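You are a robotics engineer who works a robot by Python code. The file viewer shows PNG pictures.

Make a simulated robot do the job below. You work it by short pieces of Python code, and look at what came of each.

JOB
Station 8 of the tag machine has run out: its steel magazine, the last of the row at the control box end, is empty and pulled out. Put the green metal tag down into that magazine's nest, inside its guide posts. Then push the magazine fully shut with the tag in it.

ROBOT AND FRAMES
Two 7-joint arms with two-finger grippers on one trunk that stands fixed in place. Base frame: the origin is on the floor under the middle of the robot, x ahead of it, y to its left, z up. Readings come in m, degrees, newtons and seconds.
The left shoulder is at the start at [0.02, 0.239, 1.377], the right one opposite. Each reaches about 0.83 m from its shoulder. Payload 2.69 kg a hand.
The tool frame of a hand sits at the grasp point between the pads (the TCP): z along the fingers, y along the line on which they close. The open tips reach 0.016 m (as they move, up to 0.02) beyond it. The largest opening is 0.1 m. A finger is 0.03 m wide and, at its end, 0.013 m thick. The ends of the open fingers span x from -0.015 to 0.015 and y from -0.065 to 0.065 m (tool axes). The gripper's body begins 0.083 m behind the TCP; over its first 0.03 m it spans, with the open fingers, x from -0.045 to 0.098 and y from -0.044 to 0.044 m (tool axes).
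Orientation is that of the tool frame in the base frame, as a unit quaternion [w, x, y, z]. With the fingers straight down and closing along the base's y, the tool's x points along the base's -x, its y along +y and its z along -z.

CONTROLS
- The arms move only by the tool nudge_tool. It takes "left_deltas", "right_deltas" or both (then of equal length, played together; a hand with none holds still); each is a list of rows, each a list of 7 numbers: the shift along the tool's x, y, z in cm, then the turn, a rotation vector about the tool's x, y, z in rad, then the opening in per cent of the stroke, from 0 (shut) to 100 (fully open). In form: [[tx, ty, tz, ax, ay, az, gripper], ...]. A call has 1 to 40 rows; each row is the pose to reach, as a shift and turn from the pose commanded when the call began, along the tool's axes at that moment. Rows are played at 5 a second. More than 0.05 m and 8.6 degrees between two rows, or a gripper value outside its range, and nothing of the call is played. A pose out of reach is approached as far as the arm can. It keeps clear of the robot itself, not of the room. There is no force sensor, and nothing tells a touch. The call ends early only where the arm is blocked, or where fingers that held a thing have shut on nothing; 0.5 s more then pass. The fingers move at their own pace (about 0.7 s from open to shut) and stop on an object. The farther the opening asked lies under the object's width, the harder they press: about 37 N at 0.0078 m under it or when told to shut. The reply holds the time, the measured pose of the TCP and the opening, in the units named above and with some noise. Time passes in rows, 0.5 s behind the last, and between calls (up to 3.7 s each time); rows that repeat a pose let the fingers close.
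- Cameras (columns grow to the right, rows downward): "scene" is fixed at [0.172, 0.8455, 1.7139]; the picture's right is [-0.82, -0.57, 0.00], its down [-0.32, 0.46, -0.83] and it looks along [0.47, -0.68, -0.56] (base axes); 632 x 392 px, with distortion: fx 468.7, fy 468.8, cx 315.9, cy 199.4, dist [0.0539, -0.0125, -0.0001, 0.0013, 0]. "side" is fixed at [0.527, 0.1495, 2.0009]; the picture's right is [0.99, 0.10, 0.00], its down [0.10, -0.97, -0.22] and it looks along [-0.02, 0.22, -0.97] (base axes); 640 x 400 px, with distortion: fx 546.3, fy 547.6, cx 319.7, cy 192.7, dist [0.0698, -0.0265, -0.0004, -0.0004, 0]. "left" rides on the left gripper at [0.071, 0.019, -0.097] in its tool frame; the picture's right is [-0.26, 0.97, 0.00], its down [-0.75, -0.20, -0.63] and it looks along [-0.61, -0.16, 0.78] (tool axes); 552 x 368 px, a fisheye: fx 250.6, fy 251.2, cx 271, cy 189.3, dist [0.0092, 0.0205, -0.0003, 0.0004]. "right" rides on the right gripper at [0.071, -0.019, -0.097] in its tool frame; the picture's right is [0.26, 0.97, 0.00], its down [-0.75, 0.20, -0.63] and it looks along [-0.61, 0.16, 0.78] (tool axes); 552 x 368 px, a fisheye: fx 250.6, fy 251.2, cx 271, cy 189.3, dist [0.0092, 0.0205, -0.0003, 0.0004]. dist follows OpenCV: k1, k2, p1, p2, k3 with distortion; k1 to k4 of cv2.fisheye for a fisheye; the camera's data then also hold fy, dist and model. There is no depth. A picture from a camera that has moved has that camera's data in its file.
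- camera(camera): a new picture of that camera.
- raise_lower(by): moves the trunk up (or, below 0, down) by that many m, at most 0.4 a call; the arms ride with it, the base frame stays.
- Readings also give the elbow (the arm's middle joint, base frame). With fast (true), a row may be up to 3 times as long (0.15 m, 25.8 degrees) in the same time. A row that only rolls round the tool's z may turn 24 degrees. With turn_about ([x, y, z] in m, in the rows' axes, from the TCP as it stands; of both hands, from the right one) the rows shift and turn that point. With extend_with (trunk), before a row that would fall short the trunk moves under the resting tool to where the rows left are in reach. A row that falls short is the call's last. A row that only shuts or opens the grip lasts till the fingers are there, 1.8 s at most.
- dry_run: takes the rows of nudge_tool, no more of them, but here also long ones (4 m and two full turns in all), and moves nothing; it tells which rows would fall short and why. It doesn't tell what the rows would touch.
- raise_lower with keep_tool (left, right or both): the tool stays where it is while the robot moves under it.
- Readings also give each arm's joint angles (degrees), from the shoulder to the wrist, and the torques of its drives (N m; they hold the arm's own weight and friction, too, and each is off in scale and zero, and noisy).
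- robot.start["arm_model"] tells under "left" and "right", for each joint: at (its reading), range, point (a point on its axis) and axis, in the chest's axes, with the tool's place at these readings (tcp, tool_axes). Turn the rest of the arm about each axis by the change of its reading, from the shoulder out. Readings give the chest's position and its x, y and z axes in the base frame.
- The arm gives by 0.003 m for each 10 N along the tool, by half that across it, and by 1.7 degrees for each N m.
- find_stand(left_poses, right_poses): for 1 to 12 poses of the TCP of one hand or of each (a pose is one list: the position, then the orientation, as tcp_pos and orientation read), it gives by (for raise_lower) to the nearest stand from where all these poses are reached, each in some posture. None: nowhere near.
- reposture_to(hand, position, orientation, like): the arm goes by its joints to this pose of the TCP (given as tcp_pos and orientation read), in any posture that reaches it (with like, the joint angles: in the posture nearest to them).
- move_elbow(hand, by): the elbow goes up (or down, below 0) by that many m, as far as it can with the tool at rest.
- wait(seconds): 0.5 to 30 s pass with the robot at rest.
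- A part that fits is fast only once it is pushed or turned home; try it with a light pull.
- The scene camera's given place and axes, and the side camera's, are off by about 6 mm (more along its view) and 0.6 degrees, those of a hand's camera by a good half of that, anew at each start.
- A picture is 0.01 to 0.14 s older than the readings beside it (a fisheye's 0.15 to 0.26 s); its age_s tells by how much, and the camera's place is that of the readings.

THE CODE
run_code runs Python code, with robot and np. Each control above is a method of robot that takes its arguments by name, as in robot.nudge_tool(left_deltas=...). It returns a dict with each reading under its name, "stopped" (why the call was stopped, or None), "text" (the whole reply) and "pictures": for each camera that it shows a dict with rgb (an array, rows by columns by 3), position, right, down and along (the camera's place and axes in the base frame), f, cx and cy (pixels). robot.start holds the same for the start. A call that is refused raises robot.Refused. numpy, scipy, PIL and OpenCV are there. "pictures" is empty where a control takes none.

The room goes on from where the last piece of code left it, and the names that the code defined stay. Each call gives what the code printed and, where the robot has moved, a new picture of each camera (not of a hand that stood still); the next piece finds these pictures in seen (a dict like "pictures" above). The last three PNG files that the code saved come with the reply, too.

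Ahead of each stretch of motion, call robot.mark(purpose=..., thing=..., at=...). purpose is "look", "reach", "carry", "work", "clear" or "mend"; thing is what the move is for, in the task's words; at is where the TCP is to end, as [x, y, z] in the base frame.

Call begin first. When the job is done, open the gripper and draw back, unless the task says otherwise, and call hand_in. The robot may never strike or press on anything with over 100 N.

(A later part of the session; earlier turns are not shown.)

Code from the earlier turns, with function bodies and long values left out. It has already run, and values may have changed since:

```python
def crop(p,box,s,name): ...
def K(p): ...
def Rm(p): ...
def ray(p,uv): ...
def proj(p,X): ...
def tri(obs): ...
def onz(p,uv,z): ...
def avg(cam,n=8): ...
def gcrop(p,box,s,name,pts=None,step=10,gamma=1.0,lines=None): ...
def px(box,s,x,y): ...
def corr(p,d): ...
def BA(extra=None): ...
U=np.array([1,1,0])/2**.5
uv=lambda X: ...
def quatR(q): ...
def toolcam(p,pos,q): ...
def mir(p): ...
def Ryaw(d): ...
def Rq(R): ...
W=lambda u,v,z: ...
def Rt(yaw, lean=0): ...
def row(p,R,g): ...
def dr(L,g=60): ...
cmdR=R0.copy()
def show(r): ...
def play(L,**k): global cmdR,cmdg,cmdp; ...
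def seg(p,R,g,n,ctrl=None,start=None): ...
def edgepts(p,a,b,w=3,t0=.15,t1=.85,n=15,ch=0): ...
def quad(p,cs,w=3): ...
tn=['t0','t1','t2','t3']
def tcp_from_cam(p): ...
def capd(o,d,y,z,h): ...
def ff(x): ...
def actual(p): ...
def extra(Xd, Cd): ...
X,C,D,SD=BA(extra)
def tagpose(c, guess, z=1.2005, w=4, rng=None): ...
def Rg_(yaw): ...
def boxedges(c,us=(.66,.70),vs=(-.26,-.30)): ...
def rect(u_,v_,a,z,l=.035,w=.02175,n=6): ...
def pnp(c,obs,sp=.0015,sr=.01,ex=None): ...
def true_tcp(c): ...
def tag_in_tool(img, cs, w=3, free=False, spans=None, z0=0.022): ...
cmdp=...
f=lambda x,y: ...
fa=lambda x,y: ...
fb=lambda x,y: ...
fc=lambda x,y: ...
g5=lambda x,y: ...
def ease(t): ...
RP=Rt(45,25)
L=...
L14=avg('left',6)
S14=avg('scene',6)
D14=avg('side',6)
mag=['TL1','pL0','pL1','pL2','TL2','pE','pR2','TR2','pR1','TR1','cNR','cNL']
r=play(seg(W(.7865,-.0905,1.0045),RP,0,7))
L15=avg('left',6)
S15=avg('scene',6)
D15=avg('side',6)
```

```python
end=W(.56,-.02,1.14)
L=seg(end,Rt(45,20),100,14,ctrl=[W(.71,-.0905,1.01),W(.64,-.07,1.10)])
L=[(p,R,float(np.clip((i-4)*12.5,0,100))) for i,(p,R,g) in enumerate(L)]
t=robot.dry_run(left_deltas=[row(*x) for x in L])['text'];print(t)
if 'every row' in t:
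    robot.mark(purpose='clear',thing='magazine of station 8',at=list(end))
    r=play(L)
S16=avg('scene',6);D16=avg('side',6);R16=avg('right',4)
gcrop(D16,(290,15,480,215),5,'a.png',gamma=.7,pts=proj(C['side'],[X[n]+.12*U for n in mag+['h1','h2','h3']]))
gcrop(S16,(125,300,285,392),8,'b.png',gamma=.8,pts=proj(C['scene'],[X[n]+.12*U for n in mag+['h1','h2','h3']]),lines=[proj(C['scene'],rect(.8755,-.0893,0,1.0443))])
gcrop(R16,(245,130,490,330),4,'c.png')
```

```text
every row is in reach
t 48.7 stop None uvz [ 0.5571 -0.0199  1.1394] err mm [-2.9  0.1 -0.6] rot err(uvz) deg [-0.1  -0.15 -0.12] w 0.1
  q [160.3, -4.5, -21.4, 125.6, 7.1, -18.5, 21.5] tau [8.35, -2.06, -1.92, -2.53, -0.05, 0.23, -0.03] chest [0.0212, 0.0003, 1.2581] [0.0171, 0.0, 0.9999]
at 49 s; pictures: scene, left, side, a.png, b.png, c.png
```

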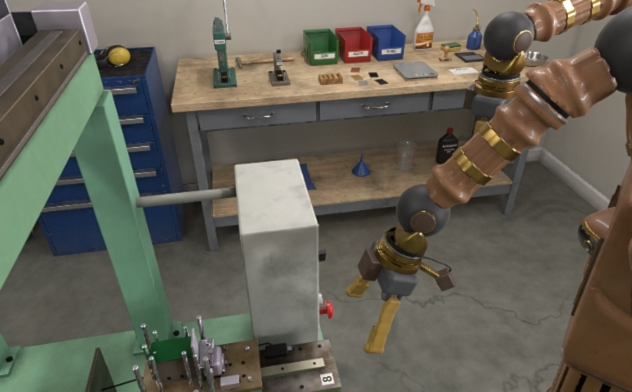

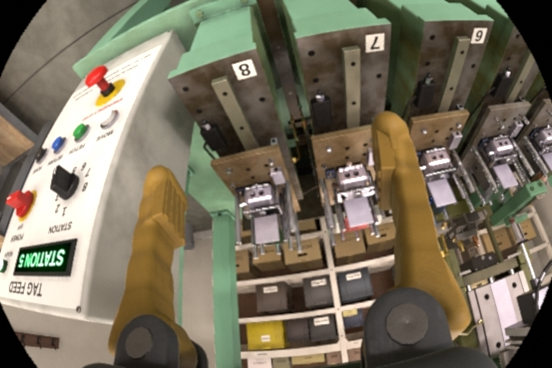

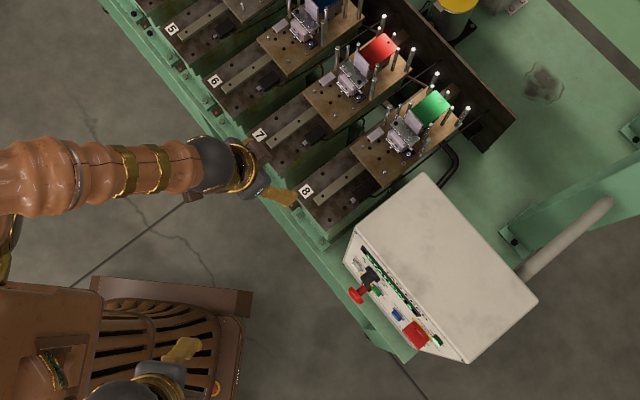

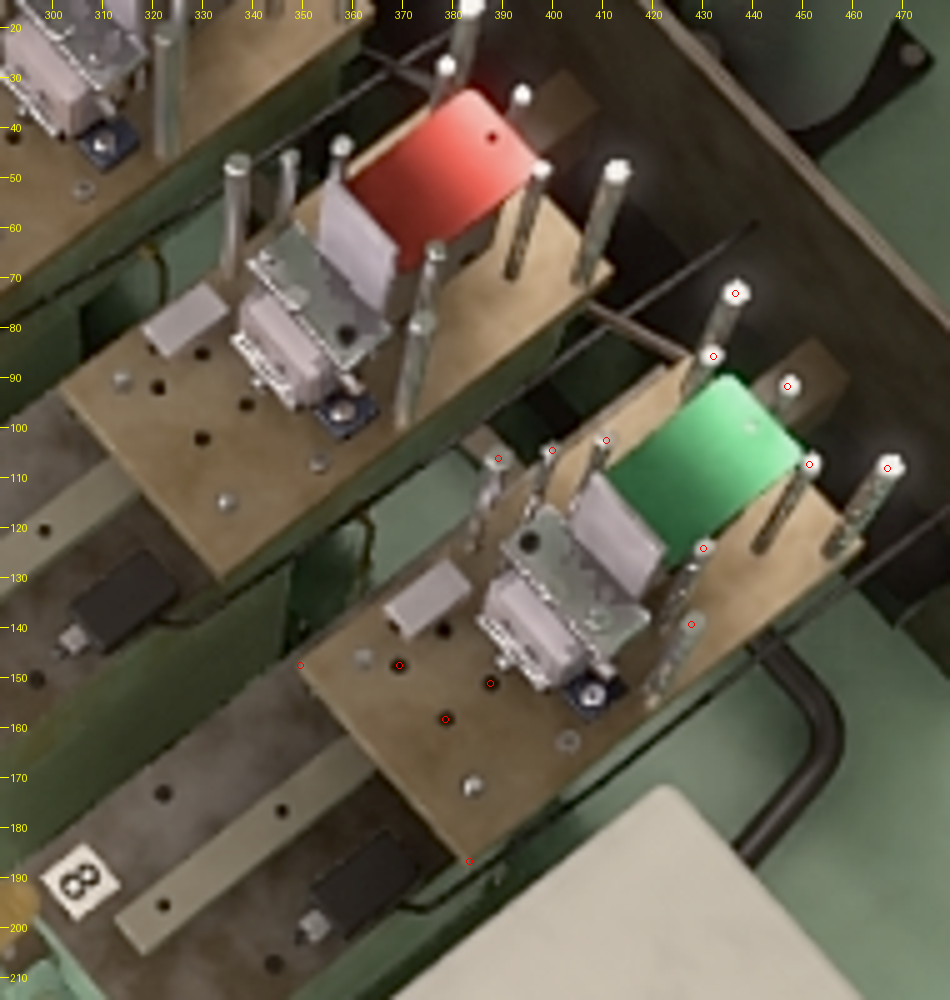

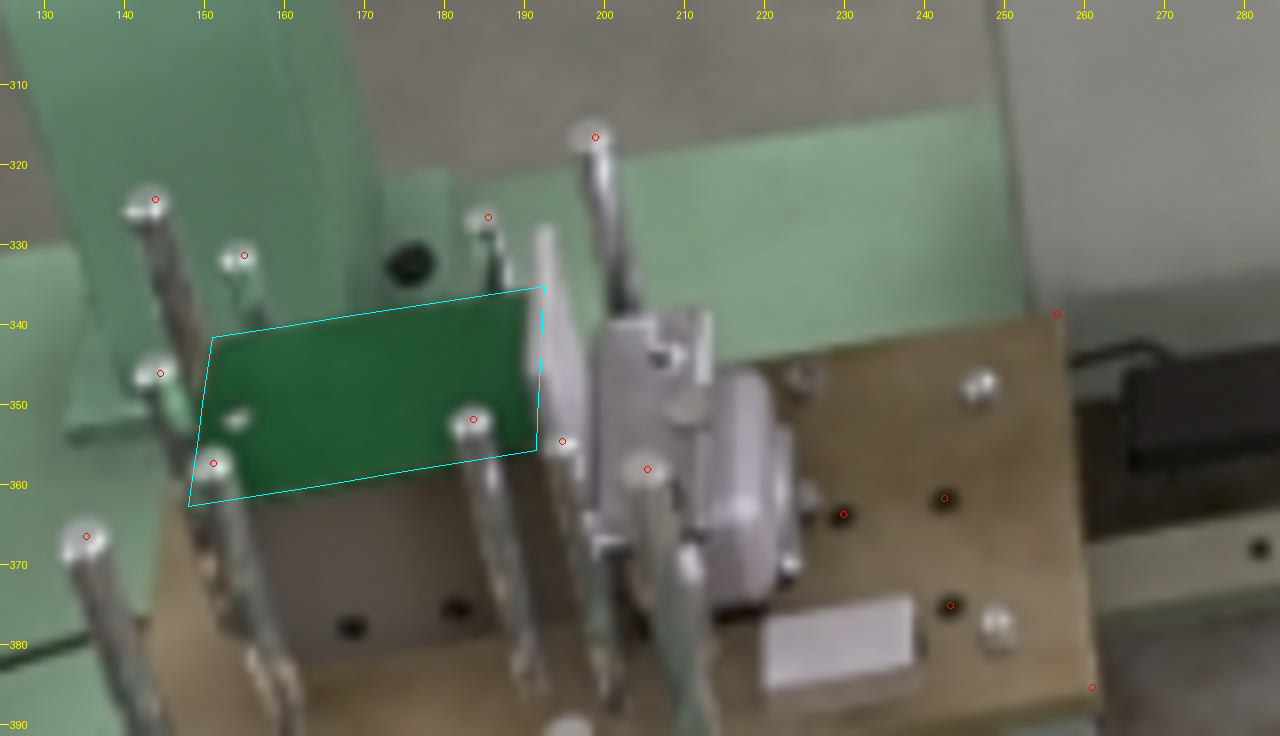

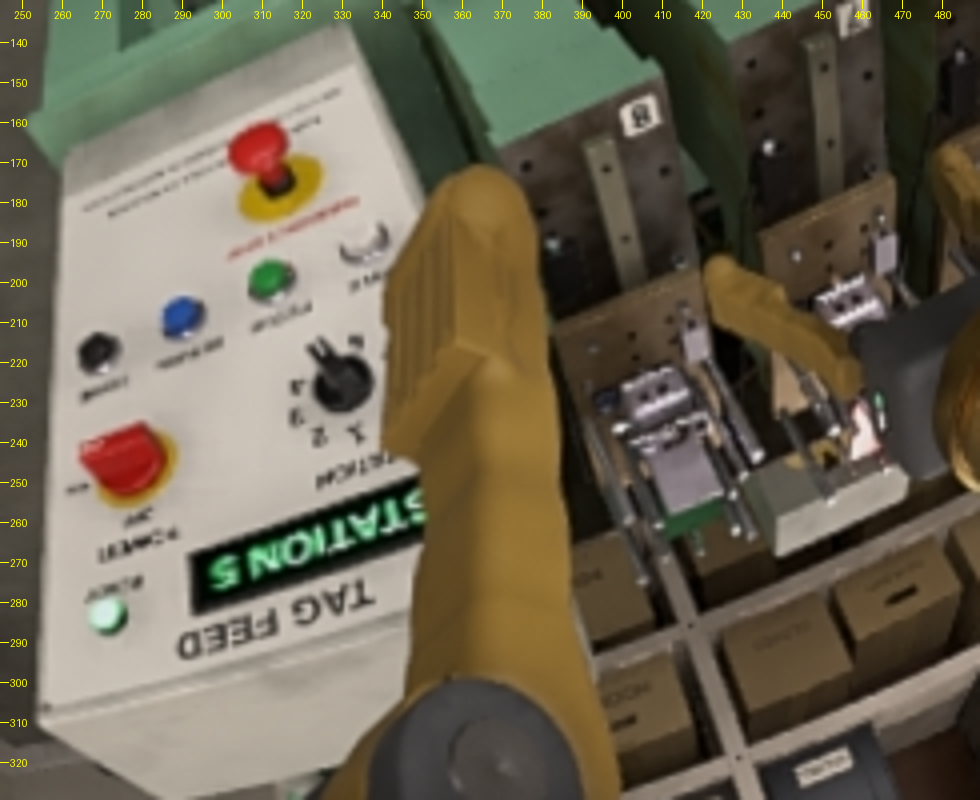

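Request:
hand_in()

```text
Handed in.
```

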